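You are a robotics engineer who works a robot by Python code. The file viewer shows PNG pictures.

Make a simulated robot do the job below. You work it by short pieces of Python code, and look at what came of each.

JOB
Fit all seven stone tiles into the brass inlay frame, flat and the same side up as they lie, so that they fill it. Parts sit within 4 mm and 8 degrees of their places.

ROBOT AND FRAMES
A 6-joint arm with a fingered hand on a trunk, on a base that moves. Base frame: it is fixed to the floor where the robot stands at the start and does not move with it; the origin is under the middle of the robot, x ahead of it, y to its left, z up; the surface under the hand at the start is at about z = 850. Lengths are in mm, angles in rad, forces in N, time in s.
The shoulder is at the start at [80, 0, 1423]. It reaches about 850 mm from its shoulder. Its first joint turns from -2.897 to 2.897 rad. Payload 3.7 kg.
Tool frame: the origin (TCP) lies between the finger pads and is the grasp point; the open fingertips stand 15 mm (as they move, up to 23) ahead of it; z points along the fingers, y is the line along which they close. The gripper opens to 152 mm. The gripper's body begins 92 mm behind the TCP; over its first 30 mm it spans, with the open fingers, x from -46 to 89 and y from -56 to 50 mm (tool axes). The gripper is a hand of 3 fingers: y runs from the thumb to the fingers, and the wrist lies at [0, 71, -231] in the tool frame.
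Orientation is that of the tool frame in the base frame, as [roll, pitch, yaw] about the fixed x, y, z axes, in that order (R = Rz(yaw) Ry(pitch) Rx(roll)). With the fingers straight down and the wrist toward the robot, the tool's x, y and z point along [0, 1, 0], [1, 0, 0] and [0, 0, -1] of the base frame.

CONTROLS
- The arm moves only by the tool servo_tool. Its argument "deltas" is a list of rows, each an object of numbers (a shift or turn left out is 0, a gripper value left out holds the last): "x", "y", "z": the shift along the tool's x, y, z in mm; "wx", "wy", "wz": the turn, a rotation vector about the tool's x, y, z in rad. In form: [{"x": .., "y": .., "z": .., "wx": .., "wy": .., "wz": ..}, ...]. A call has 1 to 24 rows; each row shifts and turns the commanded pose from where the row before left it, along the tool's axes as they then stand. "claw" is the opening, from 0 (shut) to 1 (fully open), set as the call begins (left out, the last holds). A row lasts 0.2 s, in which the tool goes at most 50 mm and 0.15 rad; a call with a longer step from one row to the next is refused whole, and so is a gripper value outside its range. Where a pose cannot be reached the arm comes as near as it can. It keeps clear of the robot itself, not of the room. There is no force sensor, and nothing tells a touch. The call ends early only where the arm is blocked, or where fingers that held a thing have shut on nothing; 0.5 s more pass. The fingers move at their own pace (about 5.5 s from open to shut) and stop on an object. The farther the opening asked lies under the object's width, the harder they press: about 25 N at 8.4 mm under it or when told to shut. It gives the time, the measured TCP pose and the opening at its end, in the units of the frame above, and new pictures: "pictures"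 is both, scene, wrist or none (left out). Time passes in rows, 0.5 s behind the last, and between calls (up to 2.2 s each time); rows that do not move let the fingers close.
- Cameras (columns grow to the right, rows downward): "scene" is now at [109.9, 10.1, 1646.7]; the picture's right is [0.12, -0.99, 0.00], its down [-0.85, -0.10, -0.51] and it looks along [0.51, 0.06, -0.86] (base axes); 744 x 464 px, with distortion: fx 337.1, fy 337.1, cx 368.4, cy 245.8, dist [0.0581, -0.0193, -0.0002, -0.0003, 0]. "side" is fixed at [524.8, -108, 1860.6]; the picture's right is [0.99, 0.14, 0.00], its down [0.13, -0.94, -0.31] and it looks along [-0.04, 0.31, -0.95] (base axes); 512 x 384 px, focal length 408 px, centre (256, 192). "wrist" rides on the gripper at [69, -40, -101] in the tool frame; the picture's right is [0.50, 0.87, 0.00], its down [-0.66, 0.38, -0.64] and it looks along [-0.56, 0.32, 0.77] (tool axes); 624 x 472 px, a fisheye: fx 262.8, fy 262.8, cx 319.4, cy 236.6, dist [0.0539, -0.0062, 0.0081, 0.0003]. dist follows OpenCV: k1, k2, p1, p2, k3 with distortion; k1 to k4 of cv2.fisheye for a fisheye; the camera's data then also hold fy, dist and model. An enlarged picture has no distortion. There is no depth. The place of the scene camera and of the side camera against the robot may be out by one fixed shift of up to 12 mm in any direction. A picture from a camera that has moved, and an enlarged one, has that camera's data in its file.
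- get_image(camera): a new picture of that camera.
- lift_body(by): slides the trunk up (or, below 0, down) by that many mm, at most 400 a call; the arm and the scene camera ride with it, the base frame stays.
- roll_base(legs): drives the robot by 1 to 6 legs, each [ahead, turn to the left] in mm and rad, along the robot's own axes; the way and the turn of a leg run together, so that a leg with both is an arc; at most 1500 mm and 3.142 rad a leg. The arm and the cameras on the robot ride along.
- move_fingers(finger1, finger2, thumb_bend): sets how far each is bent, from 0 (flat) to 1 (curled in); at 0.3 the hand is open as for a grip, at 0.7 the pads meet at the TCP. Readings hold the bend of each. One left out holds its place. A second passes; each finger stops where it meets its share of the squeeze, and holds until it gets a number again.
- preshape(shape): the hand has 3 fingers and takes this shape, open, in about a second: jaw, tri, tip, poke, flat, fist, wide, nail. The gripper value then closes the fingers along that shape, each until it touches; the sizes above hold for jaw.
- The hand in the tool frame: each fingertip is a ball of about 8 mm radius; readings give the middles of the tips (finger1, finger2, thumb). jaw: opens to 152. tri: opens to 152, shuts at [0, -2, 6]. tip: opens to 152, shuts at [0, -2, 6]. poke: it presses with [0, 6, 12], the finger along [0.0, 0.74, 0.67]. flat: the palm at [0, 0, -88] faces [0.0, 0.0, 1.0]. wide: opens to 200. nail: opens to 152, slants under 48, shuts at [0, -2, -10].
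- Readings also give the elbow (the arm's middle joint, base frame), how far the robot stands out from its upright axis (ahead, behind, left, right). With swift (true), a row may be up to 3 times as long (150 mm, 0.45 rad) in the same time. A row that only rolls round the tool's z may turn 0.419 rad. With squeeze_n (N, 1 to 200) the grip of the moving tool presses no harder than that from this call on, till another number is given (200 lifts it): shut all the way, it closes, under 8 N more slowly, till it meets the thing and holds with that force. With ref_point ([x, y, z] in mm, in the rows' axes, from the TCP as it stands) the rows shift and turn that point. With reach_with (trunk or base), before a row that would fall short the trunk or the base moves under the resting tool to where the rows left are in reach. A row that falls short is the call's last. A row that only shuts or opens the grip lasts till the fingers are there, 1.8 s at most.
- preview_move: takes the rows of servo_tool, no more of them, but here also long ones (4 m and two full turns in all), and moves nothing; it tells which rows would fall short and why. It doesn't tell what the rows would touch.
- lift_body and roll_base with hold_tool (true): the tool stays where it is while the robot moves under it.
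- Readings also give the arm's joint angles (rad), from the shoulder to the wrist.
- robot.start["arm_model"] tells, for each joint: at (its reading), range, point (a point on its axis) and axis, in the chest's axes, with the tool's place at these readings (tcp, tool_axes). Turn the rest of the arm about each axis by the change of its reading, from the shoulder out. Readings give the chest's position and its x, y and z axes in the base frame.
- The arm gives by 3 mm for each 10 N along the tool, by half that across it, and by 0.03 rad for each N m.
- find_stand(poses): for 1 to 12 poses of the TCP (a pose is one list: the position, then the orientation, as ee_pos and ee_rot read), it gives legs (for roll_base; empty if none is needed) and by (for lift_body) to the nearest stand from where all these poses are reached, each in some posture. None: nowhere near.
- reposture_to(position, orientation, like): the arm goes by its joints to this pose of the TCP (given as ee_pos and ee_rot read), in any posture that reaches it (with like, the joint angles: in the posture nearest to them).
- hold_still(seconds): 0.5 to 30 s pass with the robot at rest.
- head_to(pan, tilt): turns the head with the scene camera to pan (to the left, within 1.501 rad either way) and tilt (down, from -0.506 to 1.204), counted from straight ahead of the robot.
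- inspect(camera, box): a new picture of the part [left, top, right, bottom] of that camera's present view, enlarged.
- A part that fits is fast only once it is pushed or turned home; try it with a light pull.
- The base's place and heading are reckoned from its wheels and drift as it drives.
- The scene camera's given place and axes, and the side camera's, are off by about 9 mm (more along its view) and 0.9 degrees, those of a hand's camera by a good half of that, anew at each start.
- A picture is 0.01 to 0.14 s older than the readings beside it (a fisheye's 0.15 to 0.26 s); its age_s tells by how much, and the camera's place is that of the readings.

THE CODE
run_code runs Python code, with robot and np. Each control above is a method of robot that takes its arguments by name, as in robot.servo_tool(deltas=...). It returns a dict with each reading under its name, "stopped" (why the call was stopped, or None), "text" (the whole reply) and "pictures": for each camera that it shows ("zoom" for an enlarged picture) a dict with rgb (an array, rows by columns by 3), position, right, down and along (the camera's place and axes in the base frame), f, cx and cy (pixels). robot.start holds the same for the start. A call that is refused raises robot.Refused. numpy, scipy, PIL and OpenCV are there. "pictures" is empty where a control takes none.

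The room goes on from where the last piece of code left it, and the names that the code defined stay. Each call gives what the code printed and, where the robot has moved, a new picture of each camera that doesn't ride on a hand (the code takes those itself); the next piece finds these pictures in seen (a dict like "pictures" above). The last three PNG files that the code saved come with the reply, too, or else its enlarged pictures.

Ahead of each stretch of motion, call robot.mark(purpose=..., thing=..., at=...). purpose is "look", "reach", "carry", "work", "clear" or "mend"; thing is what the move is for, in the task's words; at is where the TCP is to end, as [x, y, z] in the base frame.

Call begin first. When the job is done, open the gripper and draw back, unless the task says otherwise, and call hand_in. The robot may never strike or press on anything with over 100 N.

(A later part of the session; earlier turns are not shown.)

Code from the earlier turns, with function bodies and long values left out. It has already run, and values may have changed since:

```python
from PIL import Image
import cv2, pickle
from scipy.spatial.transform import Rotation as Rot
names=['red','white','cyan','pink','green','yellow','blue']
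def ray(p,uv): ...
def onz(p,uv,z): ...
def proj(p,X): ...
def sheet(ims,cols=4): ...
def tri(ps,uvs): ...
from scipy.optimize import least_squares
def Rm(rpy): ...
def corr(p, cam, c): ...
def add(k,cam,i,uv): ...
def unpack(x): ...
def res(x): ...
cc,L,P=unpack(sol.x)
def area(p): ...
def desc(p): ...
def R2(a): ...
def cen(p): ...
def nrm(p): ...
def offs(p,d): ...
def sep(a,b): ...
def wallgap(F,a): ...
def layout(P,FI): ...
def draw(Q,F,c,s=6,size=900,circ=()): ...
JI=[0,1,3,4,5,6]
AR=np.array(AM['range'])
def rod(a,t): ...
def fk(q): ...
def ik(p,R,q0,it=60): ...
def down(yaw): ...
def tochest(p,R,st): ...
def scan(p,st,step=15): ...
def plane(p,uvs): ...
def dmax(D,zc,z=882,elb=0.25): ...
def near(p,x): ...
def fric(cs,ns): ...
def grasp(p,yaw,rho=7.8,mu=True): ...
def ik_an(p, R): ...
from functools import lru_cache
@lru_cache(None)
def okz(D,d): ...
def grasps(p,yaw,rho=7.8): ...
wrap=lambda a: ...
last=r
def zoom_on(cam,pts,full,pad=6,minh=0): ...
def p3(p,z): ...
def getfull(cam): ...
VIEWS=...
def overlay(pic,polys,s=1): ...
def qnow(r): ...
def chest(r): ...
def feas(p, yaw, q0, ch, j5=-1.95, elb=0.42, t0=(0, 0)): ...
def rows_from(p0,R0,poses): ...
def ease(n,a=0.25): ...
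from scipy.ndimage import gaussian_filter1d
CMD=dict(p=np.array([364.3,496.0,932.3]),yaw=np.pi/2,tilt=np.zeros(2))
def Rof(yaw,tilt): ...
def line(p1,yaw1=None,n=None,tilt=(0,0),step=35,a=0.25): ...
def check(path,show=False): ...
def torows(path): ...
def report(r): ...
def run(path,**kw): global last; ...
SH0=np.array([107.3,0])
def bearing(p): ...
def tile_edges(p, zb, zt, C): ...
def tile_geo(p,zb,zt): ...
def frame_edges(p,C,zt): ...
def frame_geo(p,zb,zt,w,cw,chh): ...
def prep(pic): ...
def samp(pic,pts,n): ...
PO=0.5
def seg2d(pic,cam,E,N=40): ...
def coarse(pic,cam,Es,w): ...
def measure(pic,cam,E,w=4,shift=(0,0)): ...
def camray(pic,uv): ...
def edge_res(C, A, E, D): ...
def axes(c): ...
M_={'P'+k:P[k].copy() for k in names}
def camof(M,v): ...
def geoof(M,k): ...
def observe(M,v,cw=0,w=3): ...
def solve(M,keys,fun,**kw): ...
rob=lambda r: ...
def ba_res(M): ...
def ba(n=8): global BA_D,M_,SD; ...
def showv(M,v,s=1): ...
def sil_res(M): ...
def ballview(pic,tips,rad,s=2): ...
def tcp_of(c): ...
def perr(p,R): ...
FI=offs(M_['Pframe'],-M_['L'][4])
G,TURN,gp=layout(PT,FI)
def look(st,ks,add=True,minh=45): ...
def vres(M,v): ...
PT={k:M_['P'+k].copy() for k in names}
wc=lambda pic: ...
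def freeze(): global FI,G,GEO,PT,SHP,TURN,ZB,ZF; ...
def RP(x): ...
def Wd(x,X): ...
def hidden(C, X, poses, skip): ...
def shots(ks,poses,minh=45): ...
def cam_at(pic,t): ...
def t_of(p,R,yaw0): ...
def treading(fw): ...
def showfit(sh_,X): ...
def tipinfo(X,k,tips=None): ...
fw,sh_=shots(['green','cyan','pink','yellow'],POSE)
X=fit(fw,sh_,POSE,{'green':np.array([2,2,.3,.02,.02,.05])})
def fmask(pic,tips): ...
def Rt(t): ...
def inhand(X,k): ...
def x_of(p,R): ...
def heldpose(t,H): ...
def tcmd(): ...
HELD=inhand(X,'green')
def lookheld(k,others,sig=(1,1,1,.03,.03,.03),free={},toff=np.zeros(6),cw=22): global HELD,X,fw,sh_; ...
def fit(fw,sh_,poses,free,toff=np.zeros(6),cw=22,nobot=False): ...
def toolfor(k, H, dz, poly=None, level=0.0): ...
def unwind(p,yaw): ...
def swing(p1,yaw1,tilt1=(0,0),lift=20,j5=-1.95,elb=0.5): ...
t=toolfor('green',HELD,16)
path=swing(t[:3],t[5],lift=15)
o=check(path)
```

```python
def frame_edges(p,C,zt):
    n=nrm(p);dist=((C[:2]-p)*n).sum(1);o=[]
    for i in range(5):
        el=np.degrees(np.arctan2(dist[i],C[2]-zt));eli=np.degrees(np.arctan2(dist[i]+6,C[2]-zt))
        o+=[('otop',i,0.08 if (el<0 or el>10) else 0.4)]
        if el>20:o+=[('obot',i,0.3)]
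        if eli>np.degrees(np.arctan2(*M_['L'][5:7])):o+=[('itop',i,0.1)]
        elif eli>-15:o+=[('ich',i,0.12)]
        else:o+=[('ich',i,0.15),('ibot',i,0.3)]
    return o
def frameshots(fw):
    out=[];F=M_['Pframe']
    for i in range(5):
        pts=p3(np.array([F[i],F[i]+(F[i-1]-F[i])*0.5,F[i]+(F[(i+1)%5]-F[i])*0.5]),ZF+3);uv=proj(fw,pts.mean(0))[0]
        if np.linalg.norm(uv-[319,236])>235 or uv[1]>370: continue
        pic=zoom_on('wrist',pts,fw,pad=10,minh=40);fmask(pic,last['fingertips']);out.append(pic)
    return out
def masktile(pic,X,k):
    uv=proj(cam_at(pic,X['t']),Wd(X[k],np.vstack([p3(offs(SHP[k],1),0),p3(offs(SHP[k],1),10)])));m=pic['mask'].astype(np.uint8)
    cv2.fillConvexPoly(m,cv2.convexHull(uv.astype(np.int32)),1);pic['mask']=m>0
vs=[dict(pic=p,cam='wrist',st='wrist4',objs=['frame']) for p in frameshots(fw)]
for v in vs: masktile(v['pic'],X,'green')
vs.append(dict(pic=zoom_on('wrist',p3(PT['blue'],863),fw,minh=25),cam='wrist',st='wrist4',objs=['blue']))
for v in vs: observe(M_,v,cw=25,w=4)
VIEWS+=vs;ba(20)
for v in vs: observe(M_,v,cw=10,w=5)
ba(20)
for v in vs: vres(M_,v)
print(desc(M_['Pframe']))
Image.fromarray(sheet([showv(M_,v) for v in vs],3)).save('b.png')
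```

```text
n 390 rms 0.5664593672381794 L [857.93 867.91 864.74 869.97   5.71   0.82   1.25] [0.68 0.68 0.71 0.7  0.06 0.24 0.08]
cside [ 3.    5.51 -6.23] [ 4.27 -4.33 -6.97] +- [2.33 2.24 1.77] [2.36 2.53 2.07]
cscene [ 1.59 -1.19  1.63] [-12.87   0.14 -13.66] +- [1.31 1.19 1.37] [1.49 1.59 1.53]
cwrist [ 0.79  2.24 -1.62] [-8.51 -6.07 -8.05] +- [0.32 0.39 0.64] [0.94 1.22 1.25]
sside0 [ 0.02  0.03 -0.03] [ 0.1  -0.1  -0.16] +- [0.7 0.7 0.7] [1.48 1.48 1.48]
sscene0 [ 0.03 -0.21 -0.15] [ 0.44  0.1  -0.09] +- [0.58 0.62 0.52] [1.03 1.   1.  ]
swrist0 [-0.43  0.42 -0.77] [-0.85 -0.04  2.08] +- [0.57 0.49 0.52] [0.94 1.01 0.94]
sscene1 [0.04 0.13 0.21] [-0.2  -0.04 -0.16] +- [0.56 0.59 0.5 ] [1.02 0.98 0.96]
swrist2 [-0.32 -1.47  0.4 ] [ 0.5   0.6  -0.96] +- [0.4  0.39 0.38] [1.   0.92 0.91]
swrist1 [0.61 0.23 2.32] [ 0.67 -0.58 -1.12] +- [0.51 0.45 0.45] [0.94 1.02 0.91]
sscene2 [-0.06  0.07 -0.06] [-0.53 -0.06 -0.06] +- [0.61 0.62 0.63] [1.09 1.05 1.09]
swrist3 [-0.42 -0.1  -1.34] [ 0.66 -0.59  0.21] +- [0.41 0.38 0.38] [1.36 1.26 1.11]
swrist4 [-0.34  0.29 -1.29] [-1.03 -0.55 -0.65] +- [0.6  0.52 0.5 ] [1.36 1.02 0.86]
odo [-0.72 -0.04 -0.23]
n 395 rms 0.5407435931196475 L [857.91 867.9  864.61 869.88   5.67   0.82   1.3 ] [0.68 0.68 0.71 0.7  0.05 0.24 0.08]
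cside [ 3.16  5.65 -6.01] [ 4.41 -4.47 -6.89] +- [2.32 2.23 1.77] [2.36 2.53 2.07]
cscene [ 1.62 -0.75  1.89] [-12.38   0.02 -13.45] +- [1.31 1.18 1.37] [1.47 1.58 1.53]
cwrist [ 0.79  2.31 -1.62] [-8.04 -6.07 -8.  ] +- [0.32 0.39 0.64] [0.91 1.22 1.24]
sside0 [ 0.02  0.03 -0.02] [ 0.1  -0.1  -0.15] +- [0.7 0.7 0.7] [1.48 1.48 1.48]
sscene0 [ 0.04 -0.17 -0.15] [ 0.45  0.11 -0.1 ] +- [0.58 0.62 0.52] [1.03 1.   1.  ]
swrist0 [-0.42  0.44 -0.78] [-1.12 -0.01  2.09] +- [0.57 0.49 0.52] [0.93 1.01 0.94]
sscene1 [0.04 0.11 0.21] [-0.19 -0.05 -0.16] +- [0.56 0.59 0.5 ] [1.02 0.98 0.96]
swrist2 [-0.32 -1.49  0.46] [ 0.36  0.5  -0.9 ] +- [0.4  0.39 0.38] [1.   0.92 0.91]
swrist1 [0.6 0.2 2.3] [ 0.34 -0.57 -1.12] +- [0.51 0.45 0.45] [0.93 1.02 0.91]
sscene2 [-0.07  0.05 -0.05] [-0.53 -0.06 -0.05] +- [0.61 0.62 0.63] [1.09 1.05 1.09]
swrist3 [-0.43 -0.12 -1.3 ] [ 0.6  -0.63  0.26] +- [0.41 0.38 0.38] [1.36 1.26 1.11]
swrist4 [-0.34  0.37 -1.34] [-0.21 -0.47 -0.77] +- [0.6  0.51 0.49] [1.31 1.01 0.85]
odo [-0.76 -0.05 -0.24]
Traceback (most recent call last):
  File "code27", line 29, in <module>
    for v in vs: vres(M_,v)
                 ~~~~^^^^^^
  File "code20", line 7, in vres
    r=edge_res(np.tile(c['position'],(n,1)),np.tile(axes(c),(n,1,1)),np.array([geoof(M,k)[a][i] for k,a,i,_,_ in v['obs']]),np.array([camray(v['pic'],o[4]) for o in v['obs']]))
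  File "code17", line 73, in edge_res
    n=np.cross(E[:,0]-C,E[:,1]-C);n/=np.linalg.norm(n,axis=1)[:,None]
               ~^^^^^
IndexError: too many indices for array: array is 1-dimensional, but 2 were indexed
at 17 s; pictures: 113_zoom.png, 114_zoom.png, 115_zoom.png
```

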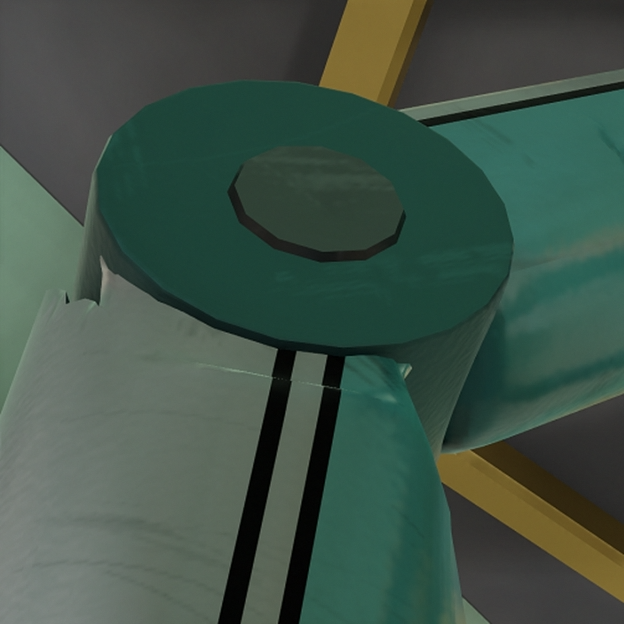

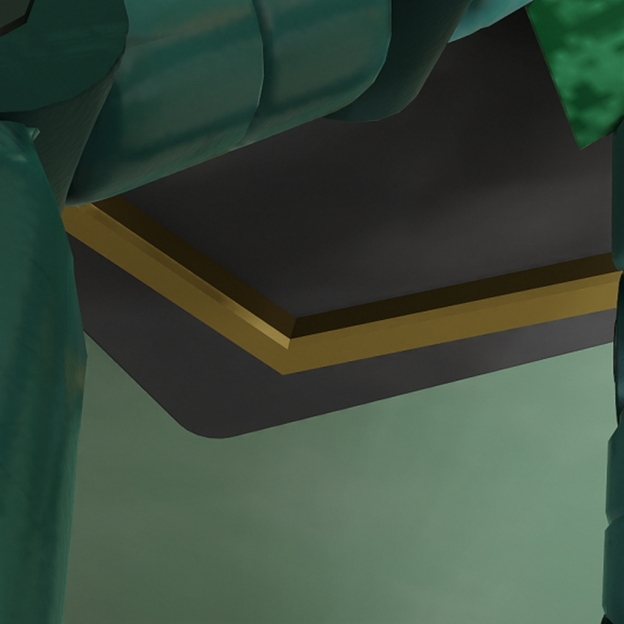

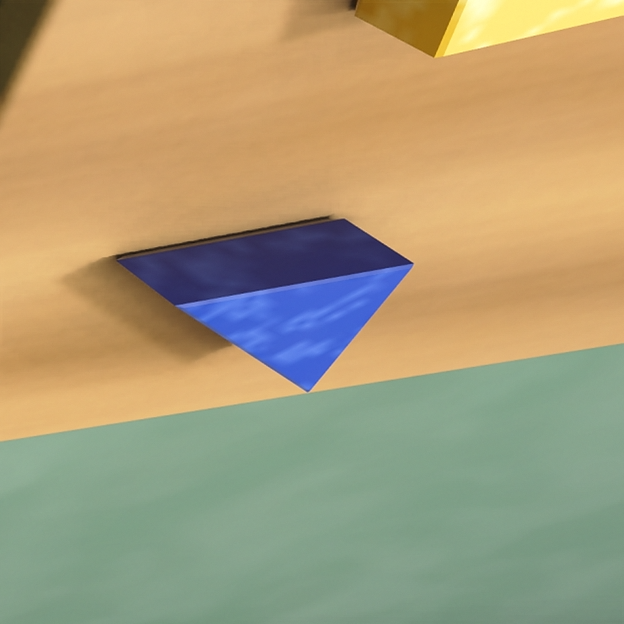

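```python
def seg2d(pic,cam,E,N=40):
    if ((E-cam['position'])@cam['along']).min()<5: return None
    a,b=proj(cam,E)-PO;l=np.linalg.norm(b-a)
    if l<12 or l>2e4: return None
    m=min(0.25,4/l);s=np.linspace(m,1-m,max(N,int(l)));pts=a+(b-a)*s[:,None];H,W=pic['rgb'].shape[:2]
    ok=(pts>6).all(1)&(pts<[W-7,H-7]).all(1)
    if 'mask' in pic: ok&=~pic['mask'][np.clip(pts[:,1].astype(int),0,H-1),np.clip(pts[:,0].astype(int),0,W-1)]
    if ok.mean()*l<12: return None
    pts=pts[ok];return pts[np.linspace(0,len(pts)-1,N).round().astype(int)],np.array([-(b-a)[1],(b-a)[0]])/l,l*ok.mean()
for v in vs: observe(M_,v,w=5)
import io,contextlib
with contextlib.redirect_stdout(io.StringIO()): ba(20)
for v in VIEWS:
    if v['objs']==['frame']: observe(M_,v,w=4 if v in vs[:0] or v['st']=='wrist4' else 2.5)
with contextlib.redirect_stdout(io.StringIO()): ba(20)
print(M_['L'],M_['cwrist']*[1,1,1,1e3,1e3,1e3])
for v in vs:
    if v['obs']: vres(M_,v)
print(desc(M_['Pframe']))
Image.fromarray(sheet([showv(M_,v) for v in vs],3)).save('b.png')
```

```text
[857.9  867.9  864.54 869.81   5.69   0.59   1.34] [ 0.79  2.31 -1.62 -8.06 -6.03 -8.02]
wrist4 frame.otop0(0.04,0.05) frame.ich0(-0.19,-0.23) frame.otop4(-0.03,0.01) frame.ich4(0.01,0.06) frame.ibot4(-0.07,-0.01)
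wrist4 frame.otop0(0.06,0.07) frame.ich0(-0.29,-0.29) frame.otop1(-0.05,-0.03) frame.ich1(0.05,0.07)
wrist4 frame.otop1(-0.03,-0.00) frame.ich1(0.07,0.08) frame.otop2(0.08,0.03) frame.ich2(-0.18,-0.20)
wrist4 frame.otop2(0.04,0.02) frame.ich2(-0.20,-0.21) frame.otop3(0.04,0.01) frame.ich3(0.07,0.04) frame.ibot3(0.00,-0.01)
wrist4 frame.otop3(0.01,-0.03) frame.ich3(0.04,0.00) frame.ibot3(-0.03,-0.06) frame.otop4(-0.05,-0.03) frame.ich4(-0.02,0.01) frame.ibot4(-0.10,-0.06)
wrist4 blue.up0(0.08,0.09) blue.mid1(0.03,0.12) blue.bot1(0.47,0.59) blue.vert1(0.21,0.23) blue.low2(0.00,-0.06) blue.vert2(-0.01,-0.01)
(array([95.04, 88.65, 61.23, 65.25, 93.7 ]), array([101.33,  83.34, 135.39, 109.37, 110.57]), array([-160.22,  -63.56,  -18.95,   51.68,  121.11]))
at 17 s; pictures: b.png
```

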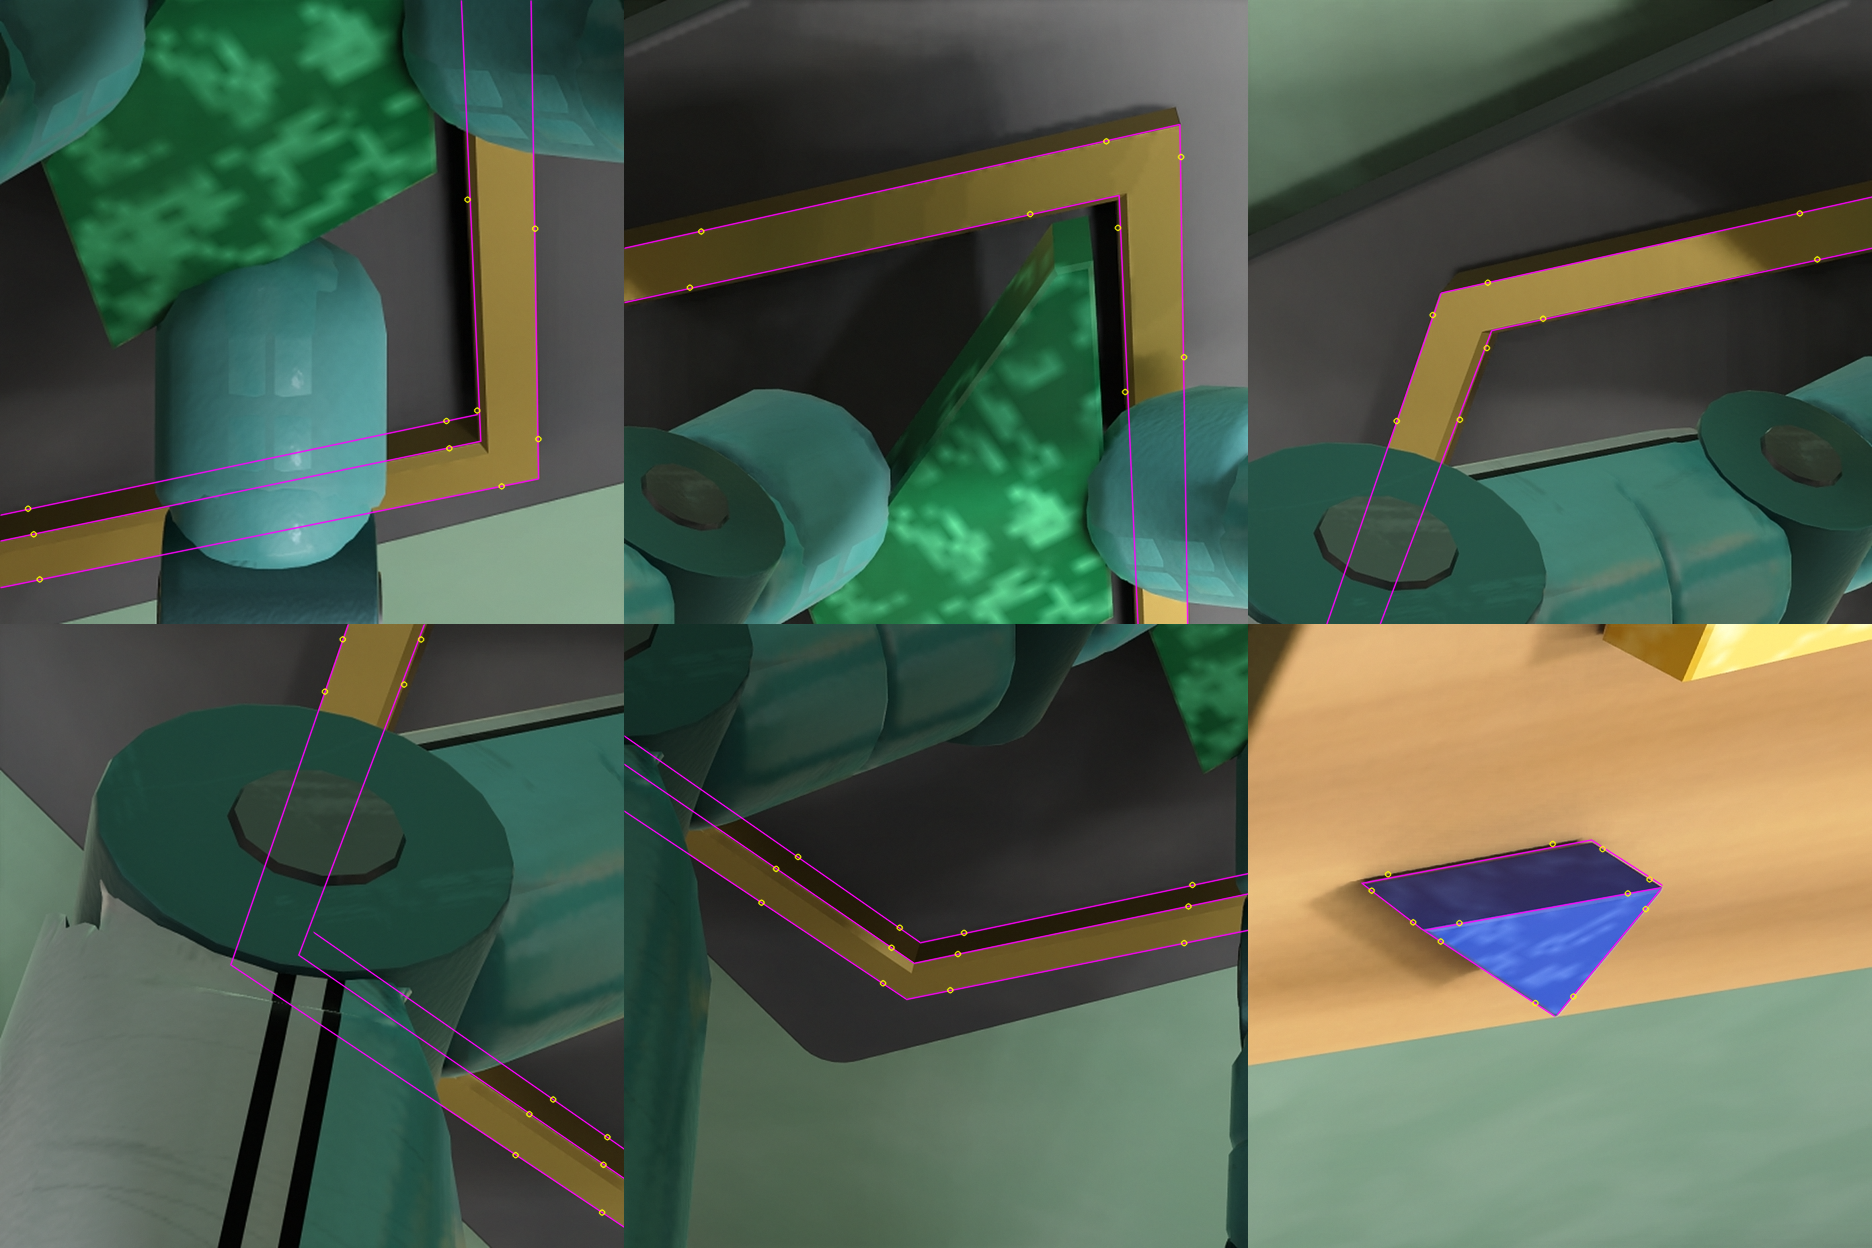

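```python
def frame_edges(p,C,zt):
    n=nrm(p);dist=((C[:2]-p)*n).sum(1);o=[]
    for i in range(5):
        el=np.degrees(np.arctan2(dist[i],C[2]-zt));eli=np.degrees(np.arctan2(dist[i]+6,C[2]-zt))
        o+=[('otop',i,0.08 if (el<0 or el>10) else 0.4)]
        if el>25:o+=[('obot',i,0.3)]
        if eli>45:o+=[('itop',i,0.1)]
        elif eli>10: pass
        elif eli>-20:o+=[('ich',i,0.12)]
        else:o+=[('ich',i,0.12),('ibot',i,0.3)]
    return o
M_['L'][4:7]=[6,1.1,1.1];M_['L'][2]=M_['L'][3]-5
for v in VIEWS:
    if v['objs']==['frame']: observe(M_,v,w=4 if v['st']=='wrist4' else 2.5)
def quiet(f,*a,**k):
    with contextlib.redirect_stdout(io.StringIO()): return f(*a,**k)
quiet(ba,20);print(M_['L'],M_['cwrist']*[1,1,1,1e3,1e3,1e3])
for v in vs: vres(M_,v)
cc['wrist']=M_['cwrist'];cc['scene']=M_['cscene'];cc['side']=M_['cside'];freeze()
POSE={k:np.r_[cen(PT[k]),ZB,0,0,0] for k in names};POSE['frame']=np.zeros(6)
_shots=shots
def shots(ks,poses,minh=45):
    fw,out=_shots([k for k in ks if k!='frame'],poses,minh)
    if 'frame' in ks: out+=[dict(pic=p,k='frame') for p in frameshots(fw)]
    return fw,out
lookheld('green',['frame'])
PLACED=[]
def poly(k,x,z=0): return Wd(x,p3(SHP[k],z))[:,:2]
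def gaps(k,x):
    p=poly(k,x);w=wallgap(FI,p);s='  '.join('wall%d %s'%(i,np.sort(w[i])[:2].round(2)) for i in range(5) if w[i].min()<3.5)
    for j in PLACED:
        if j!=k and sep(p,poly(j,POSE[j]))<4: s+='  %s %.2f'%(j,sep(p,poly(j,POSE[j])))
    print('gaps',k,s,'| bottom over floor',(Wd(x,p3(SHP[k],0))[:,2]-ZF).round(1),'| off place',(x[:2]-cen(G[k])).round(2),round(wrap(np.degrees(x[5]-TURN[k])),2))
def goal(k): return np.r_[cen(G[k]),ZF,0,0,TURN[k]]
gaps('green',X['green']);gaps('green',goal('green'))
```

```text
[857.92 867.91 864.67 869.86   5.79   0.84   1.24] [ 0.78  2.27 -1.65 -8.29 -6.   -8.08]
wrist4 frame.otop0(0.04,0.05) frame.ich0(-0.12,-0.14) frame.otop4(-0.04,-0.01) frame.ich4(-0.00,0.04) frame.ibot4(-0.08,-0.01)
wrist4 frame.otop0(0.06,0.08) frame.ich0(-0.21,-0.18) frame.otop1(-0.02,-0.01)
wrist4 frame.otop1(-0.00,0.02) frame.otop2(0.07,0.01) frame.ich2(-0.10,-0.13)
wrist4 frame.otop2(0.02,0.00) frame.ich2(-0.13,-0.14) frame.otop3(0.04,0.01) frame.ich3(0.06,0.04) frame.ibot3(0.01,-0.00)
wrist4 frame.otop3(0.02,-0.02) frame.ich3(0.03,0.00) frame.ibot3(-0.03,-0.05) frame.otop4(-0.06,-0.04) frame.ich4(-0.04,-0.01) frame.ibot4(-0.10,-0.07)
wrist4 blue.up0(0.10,0.10) blue.mid1(0.03,0.11) blue.bot1(0.47,0.58) blue.vert1(0.21,0.23) blue.low2(0.00,-0.05) blue.vert2(-0.01,-0.01)
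gaps [0.42 0.55 0.8 ] 857.9146139893711 864.8561863187489
edges 30 rms 0.44 miss [] bad []
tool [656.9  -44.78 897.93  -0.15   0.06 163.68] +- [0.06 0.06 0.11 0.06 0.07 0.05] 
  -cmd [-1.55 -2.27  0.03 -0.15  0.06 -0.03] -read [-0.42 -0.55  1.32 -0.03 -0.05  0.03]
green [653.85 -46.85 881.13   0.88  -0.65 114.29] +- [0.37 0.12 0.5  0.62 0.65 0.17] moved [-0.93 -0.76  1.8  -0.1   0.    0.  ]
in hand [ 2.34 -2.8  16.81] change [ 0.44 -0.34 -0.48] [0.08 0.03 0.03]
  tip: edge 4 rho 5.59 corner 11.8 h 11.24  to top edge 5.73
  tip: edge 3 rho 5.80 corner 12.7 h 9.92  to top edge 5.80
  tip: edge 1 rho 6.79 corner 11.4 h 11.05  to top edge 6.87
gaps green wall0 [3.14 3.19]  wall1 [-3.84 -3.69] | bottom over floor [16.  15.9 16.2 16.5 16.5] | off place [-3.06 -3.94] -0.01
gaps green wall0 [0.47 0.52]  wall1 [0.66 0.8 ] | bottom over floor [0. 0. 0. 0. 0.] | off place [0. 0.] 0.0
at 17 s; pictures: a.png
```

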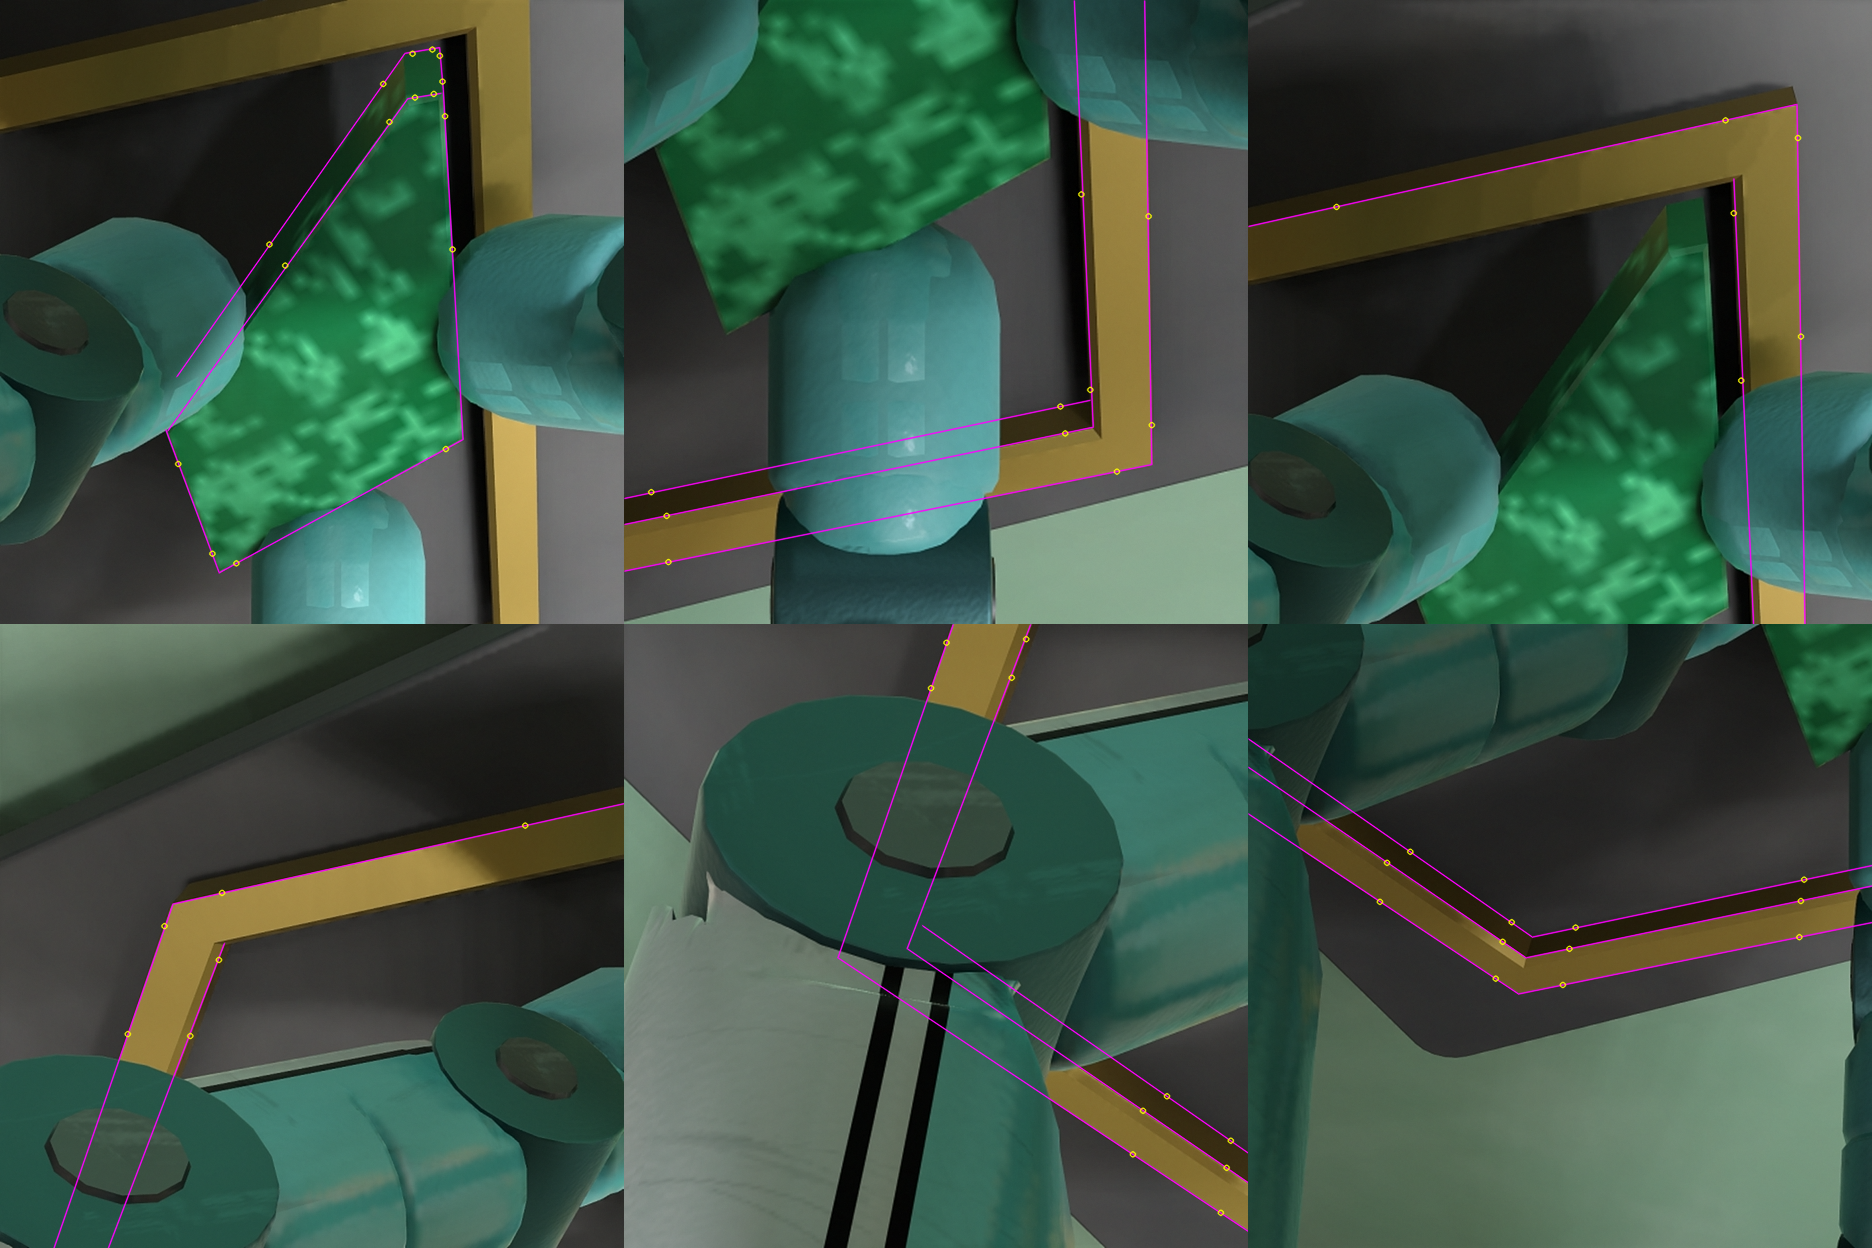

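```python
def nudge(k,dz,bias=(0,0,0),n=None,level=0,gain=1):
    x=X[k];gl=goal(k);d=np.r_[gl[:2]+bias[:2],ZF+dz]-x[:3];a=np.radians(wrap(np.degrees(gl[5]-x[5])))+np.radians(bias[2]);tl=-x[3:5]*level
    Rr=Rot.from_rotvec([*tl,a]).as_matrix();arm=X['t'][:3]-x[:3];d=d+Rr@arm-arm;d[:2]*=gain;print('move',d,np.degrees(a).round(2),np.degrees(tl))
    return line(CMD['p']+d,CMD['yaw']+a,n=n or max(2,int(np.linalg.norm(d)/3)+1),tilt=CMD['tilt']+tl)
run(nudge('green',7,bias=(0.4,-0.1,0)));lookheld('green',['frame']);gaps('green',X['green'])
```

```text
move [ 3.46  3.84 -9.28] 0.01 [-0.  0.]
t 18.3 stopped None pos [660.9, -38.9, 889.0] err [-1.01 -0.23  0.37] rot err mrad [-4.69  0.34 -3.28] gap 23.1 
 q [-0.051, 1.033, 0.0, 0.66, -0.695, -1.88, -1.389] chest [28.0, -0.3, 1265.2] 
 tips [[16.1, 9.8, 5.4], [-16.1, 9.9, 6.5], [0.8, -19.9, 6.1]] [0.64, 0.64, 0.64]
edges 30 rms 0.51 miss [] bad []
tool [661.86 -41.33 888.91  -0.22   0.08 163.59] +- [0.06 0.05 0.1  0.06 0.07 0.05] 
  -cmd [-0.05 -2.66  0.28 -0.22  0.08 -0.13] -read [ 0.06 -1.29 -0.27 -0.01  0.2  -0.09]
green [658.69 -43.41 872.33   0.88  -0.54 114.2 ] +- [0.38 0.12 0.5  0.61 0.64 0.17] moved [-0.12 -1.28 -0.05  0.06  0.27 -0.09]
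in hand [ 2.45 -2.83 16.59] change [ 0.11 -0.02 -0.22] [-0.05  0.09 -0.01]
  tip: edge 4 rho 5.56 corner 11.7 h 10.99  to top edge 5.65
  tip: edge 3 rho 5.86 corner 12.6 h 9.72  to top edge 5.86
  tip: edge 1 rho 6.76 corner 11.4 h 10.85  to top edge 6.81
gaps green wall0 [1.49 1.6 ]  wall1 [2.05 2.19] | bottom over floor [7.2 7.2 7.4 7.6 7.7] | off place [ 1.77 -0.49] -0.09
at 18 s; pictures: scene, side, a.png
```

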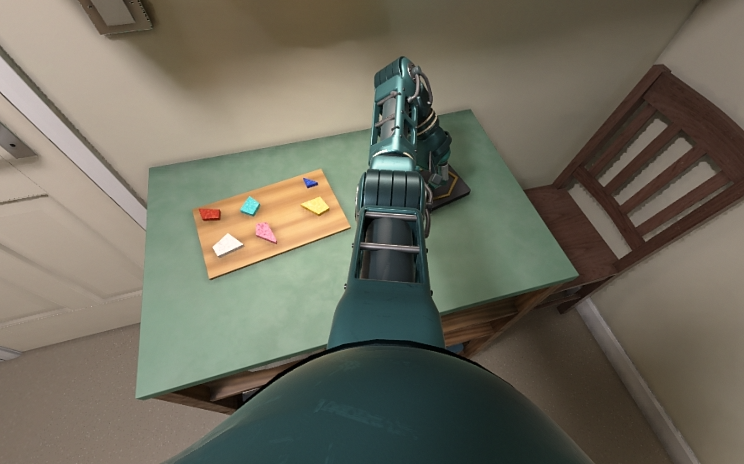

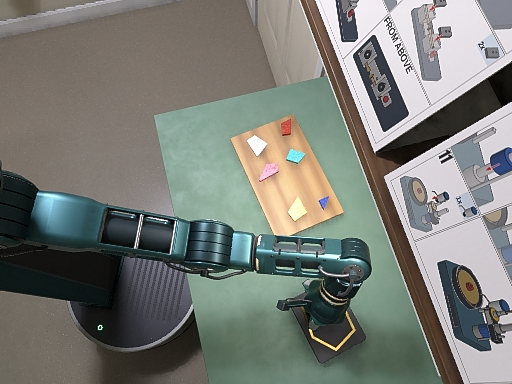

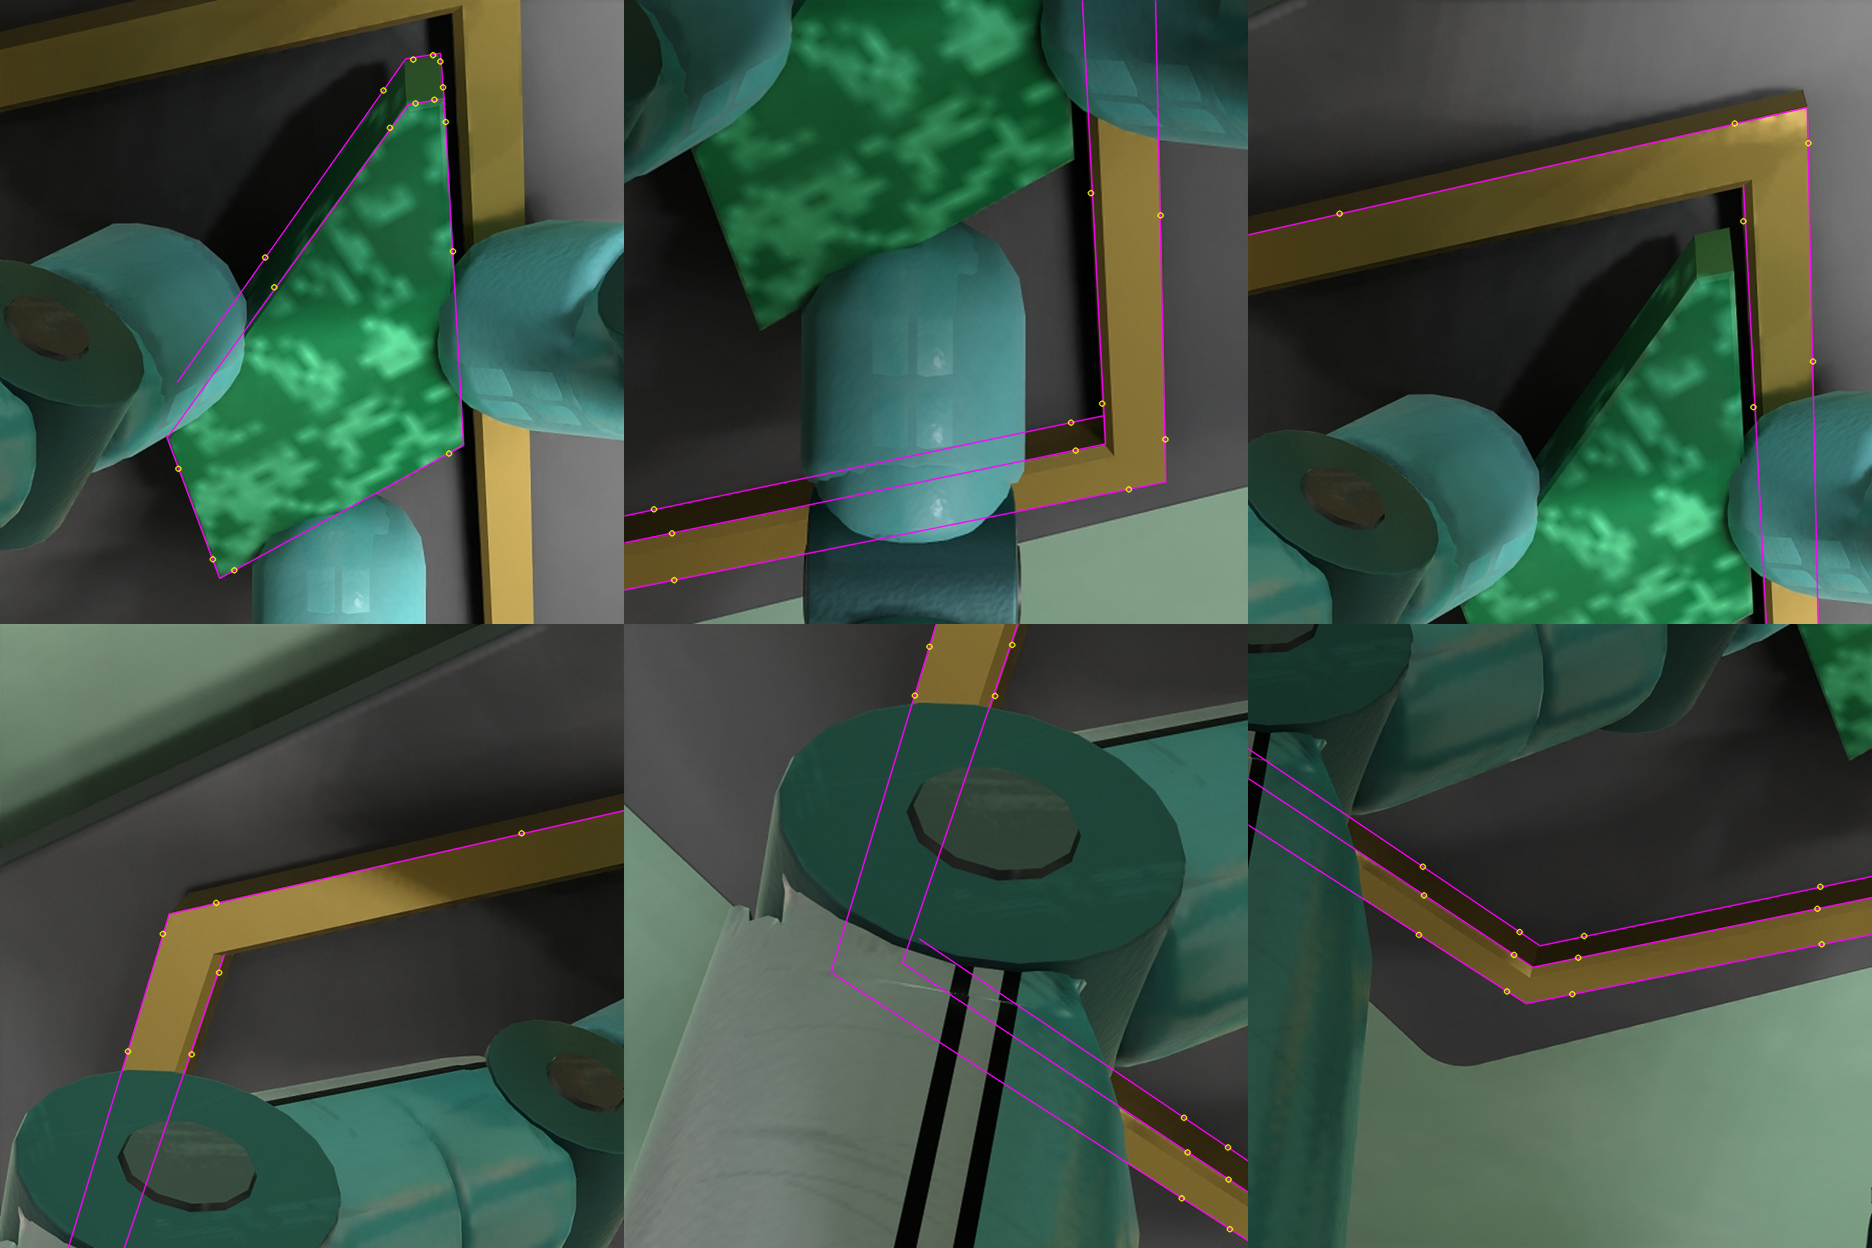

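```python
run(nudge('green',0.8,bias=(0.1,0.0,0)));lookheld('green',['frame']);gaps('green',X['green'])
```

```text
move [-1.68  0.5  -6.67] 0.09 [-0.  0.]
t 19.4 stopped None pos [661.4, -39.2, 885.3] err [ 1.16 -1.03  3.34] rot err mrad [-3.33 -2.15 -4.88] gap 23.5 
 q [-0.051, 1.028, 0.0, 0.658, -0.691, -1.874, -1.382] chest [26.2, 0.9, 1266.5] 
 tips [[17.6, 9.6, 4.5], [-16.4, 9.5, 5.8], [0.8, -19.8, 6.2]] [0.65, 0.65, 0.64]
edges 30 rms 0.48 miss [] bad []
tool [661.02 -40.47 886.18  -0.11  -0.03 163.6 ] +- [0.06 0.05 0.1  0.06 0.06 0.05] 
  -cmd [ 0.78 -2.3   4.22 -0.11 -0.03 -0.22] -read [ 0.05 -1.13 -0.97  0.    0.11 -0.03]
green [658.06 -42.56 870.08   3.71   0.17 113.86] +- [0.35 0.12 0.46 0.76 0.62 0.28] moved [ 0.2  -1.16 -0.47  2.72  0.93 -0.38]
in hand [ 2.26 -2.81 16.1 ] change [-0.19  0.02 -0.5 ] [-2.37  1.57  0.33]
  tip: edge 4 rho 6.89 corner 13.3 h 10.45  to top edge 6.91
  tip: edge 3 rho 5.87 corner 12.8 h 9.91  to top edge 5.87
  tip: edge 1 rho 6.26 corner 11.8 h 10.98  to top edge 6.34
gaps green wall0 [0.32 0.67]  wall1 [1.94 2.1 ] | bottom over floor [5.5 5.3 4.3 4.8 6.2] | off place [1.15 0.36] -0.44
at 19 s; pictures: scene, side, a.png
```

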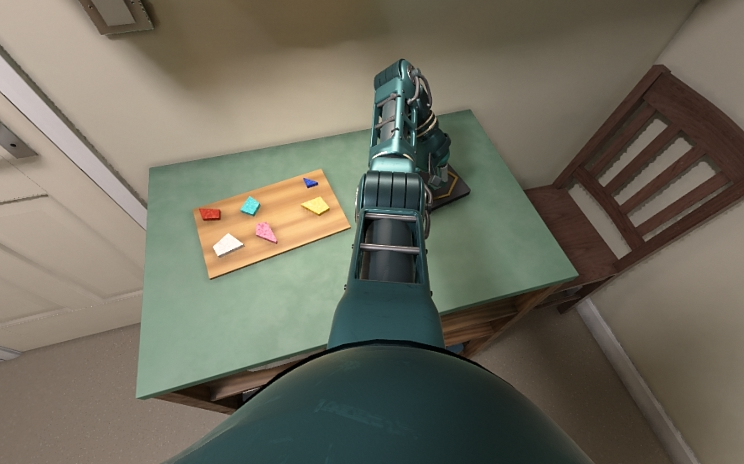

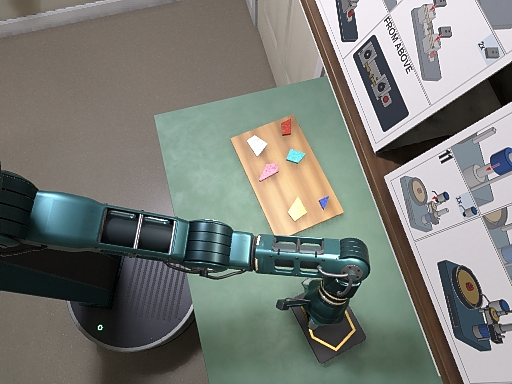

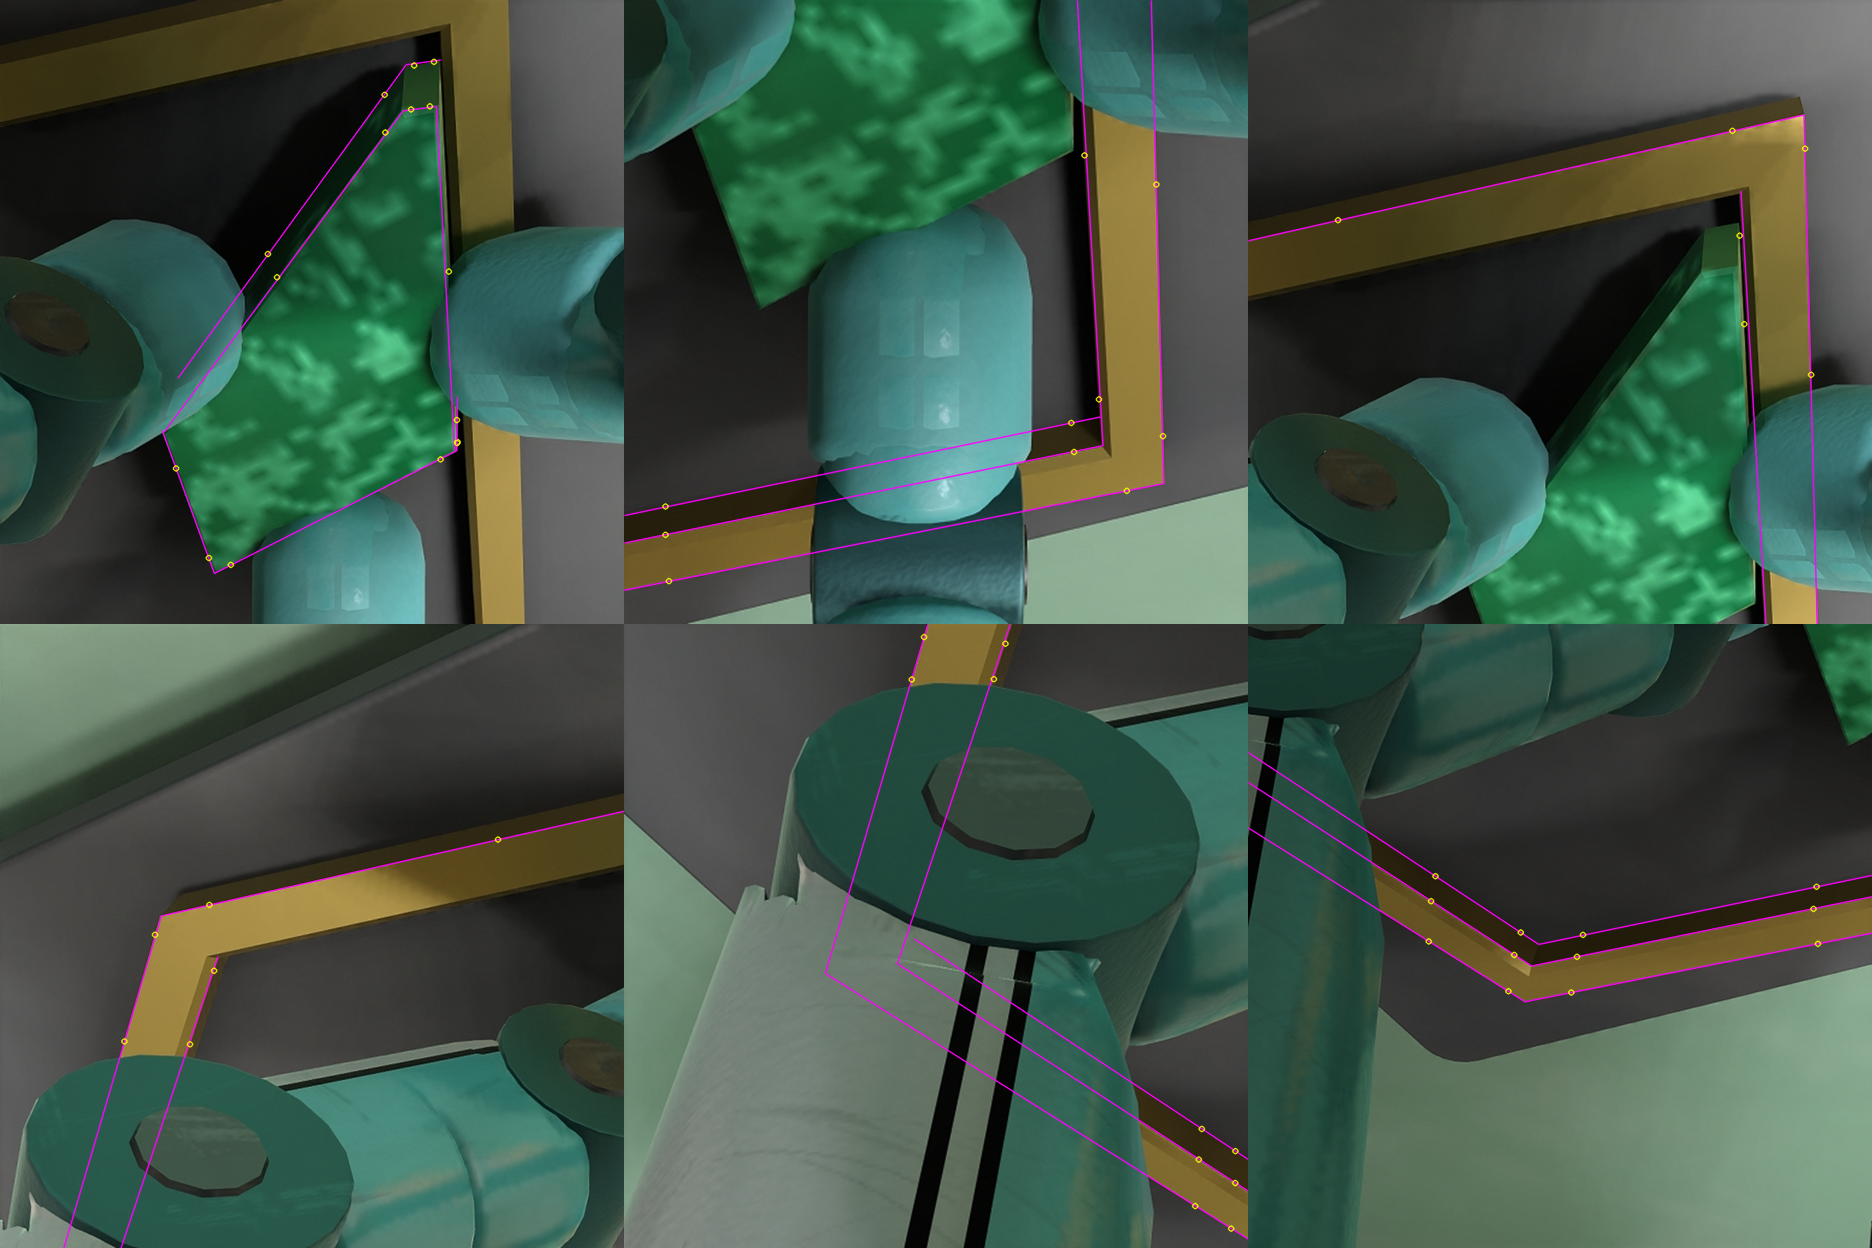

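```python
fs=getfull('scene');Wt=np.array(last['fingertips'])@Rt(X['t']).T+X['t'][:3];print(Wt)
z1=zoom_on('scene',Wt,fs,minh=18);z2=zoom_on('side',Wt,getfull('side'),minh=30)
br=lambda a:(255*(a/255.)**0.65).astype(np.uint8)
Image.fromarray(br(z1['rgb'])).resize((1488,924),Image.LANCZOS).save('a.png');Image.fromarray(br(z2['rgb'])).save('b.png')
Image.fromarray(br(robot.inspect(camera='wrist',box=[320,155,400,235])['pictures']['zoom']['rgb'])).save('c.png')
```

```text
[[646.85 -26.3  881.65]
 [679.44 -36.01 880.38]
 [654.66 -59.25 880.01]]
at 19 s; pictures: a.png, b.png, c.png
```

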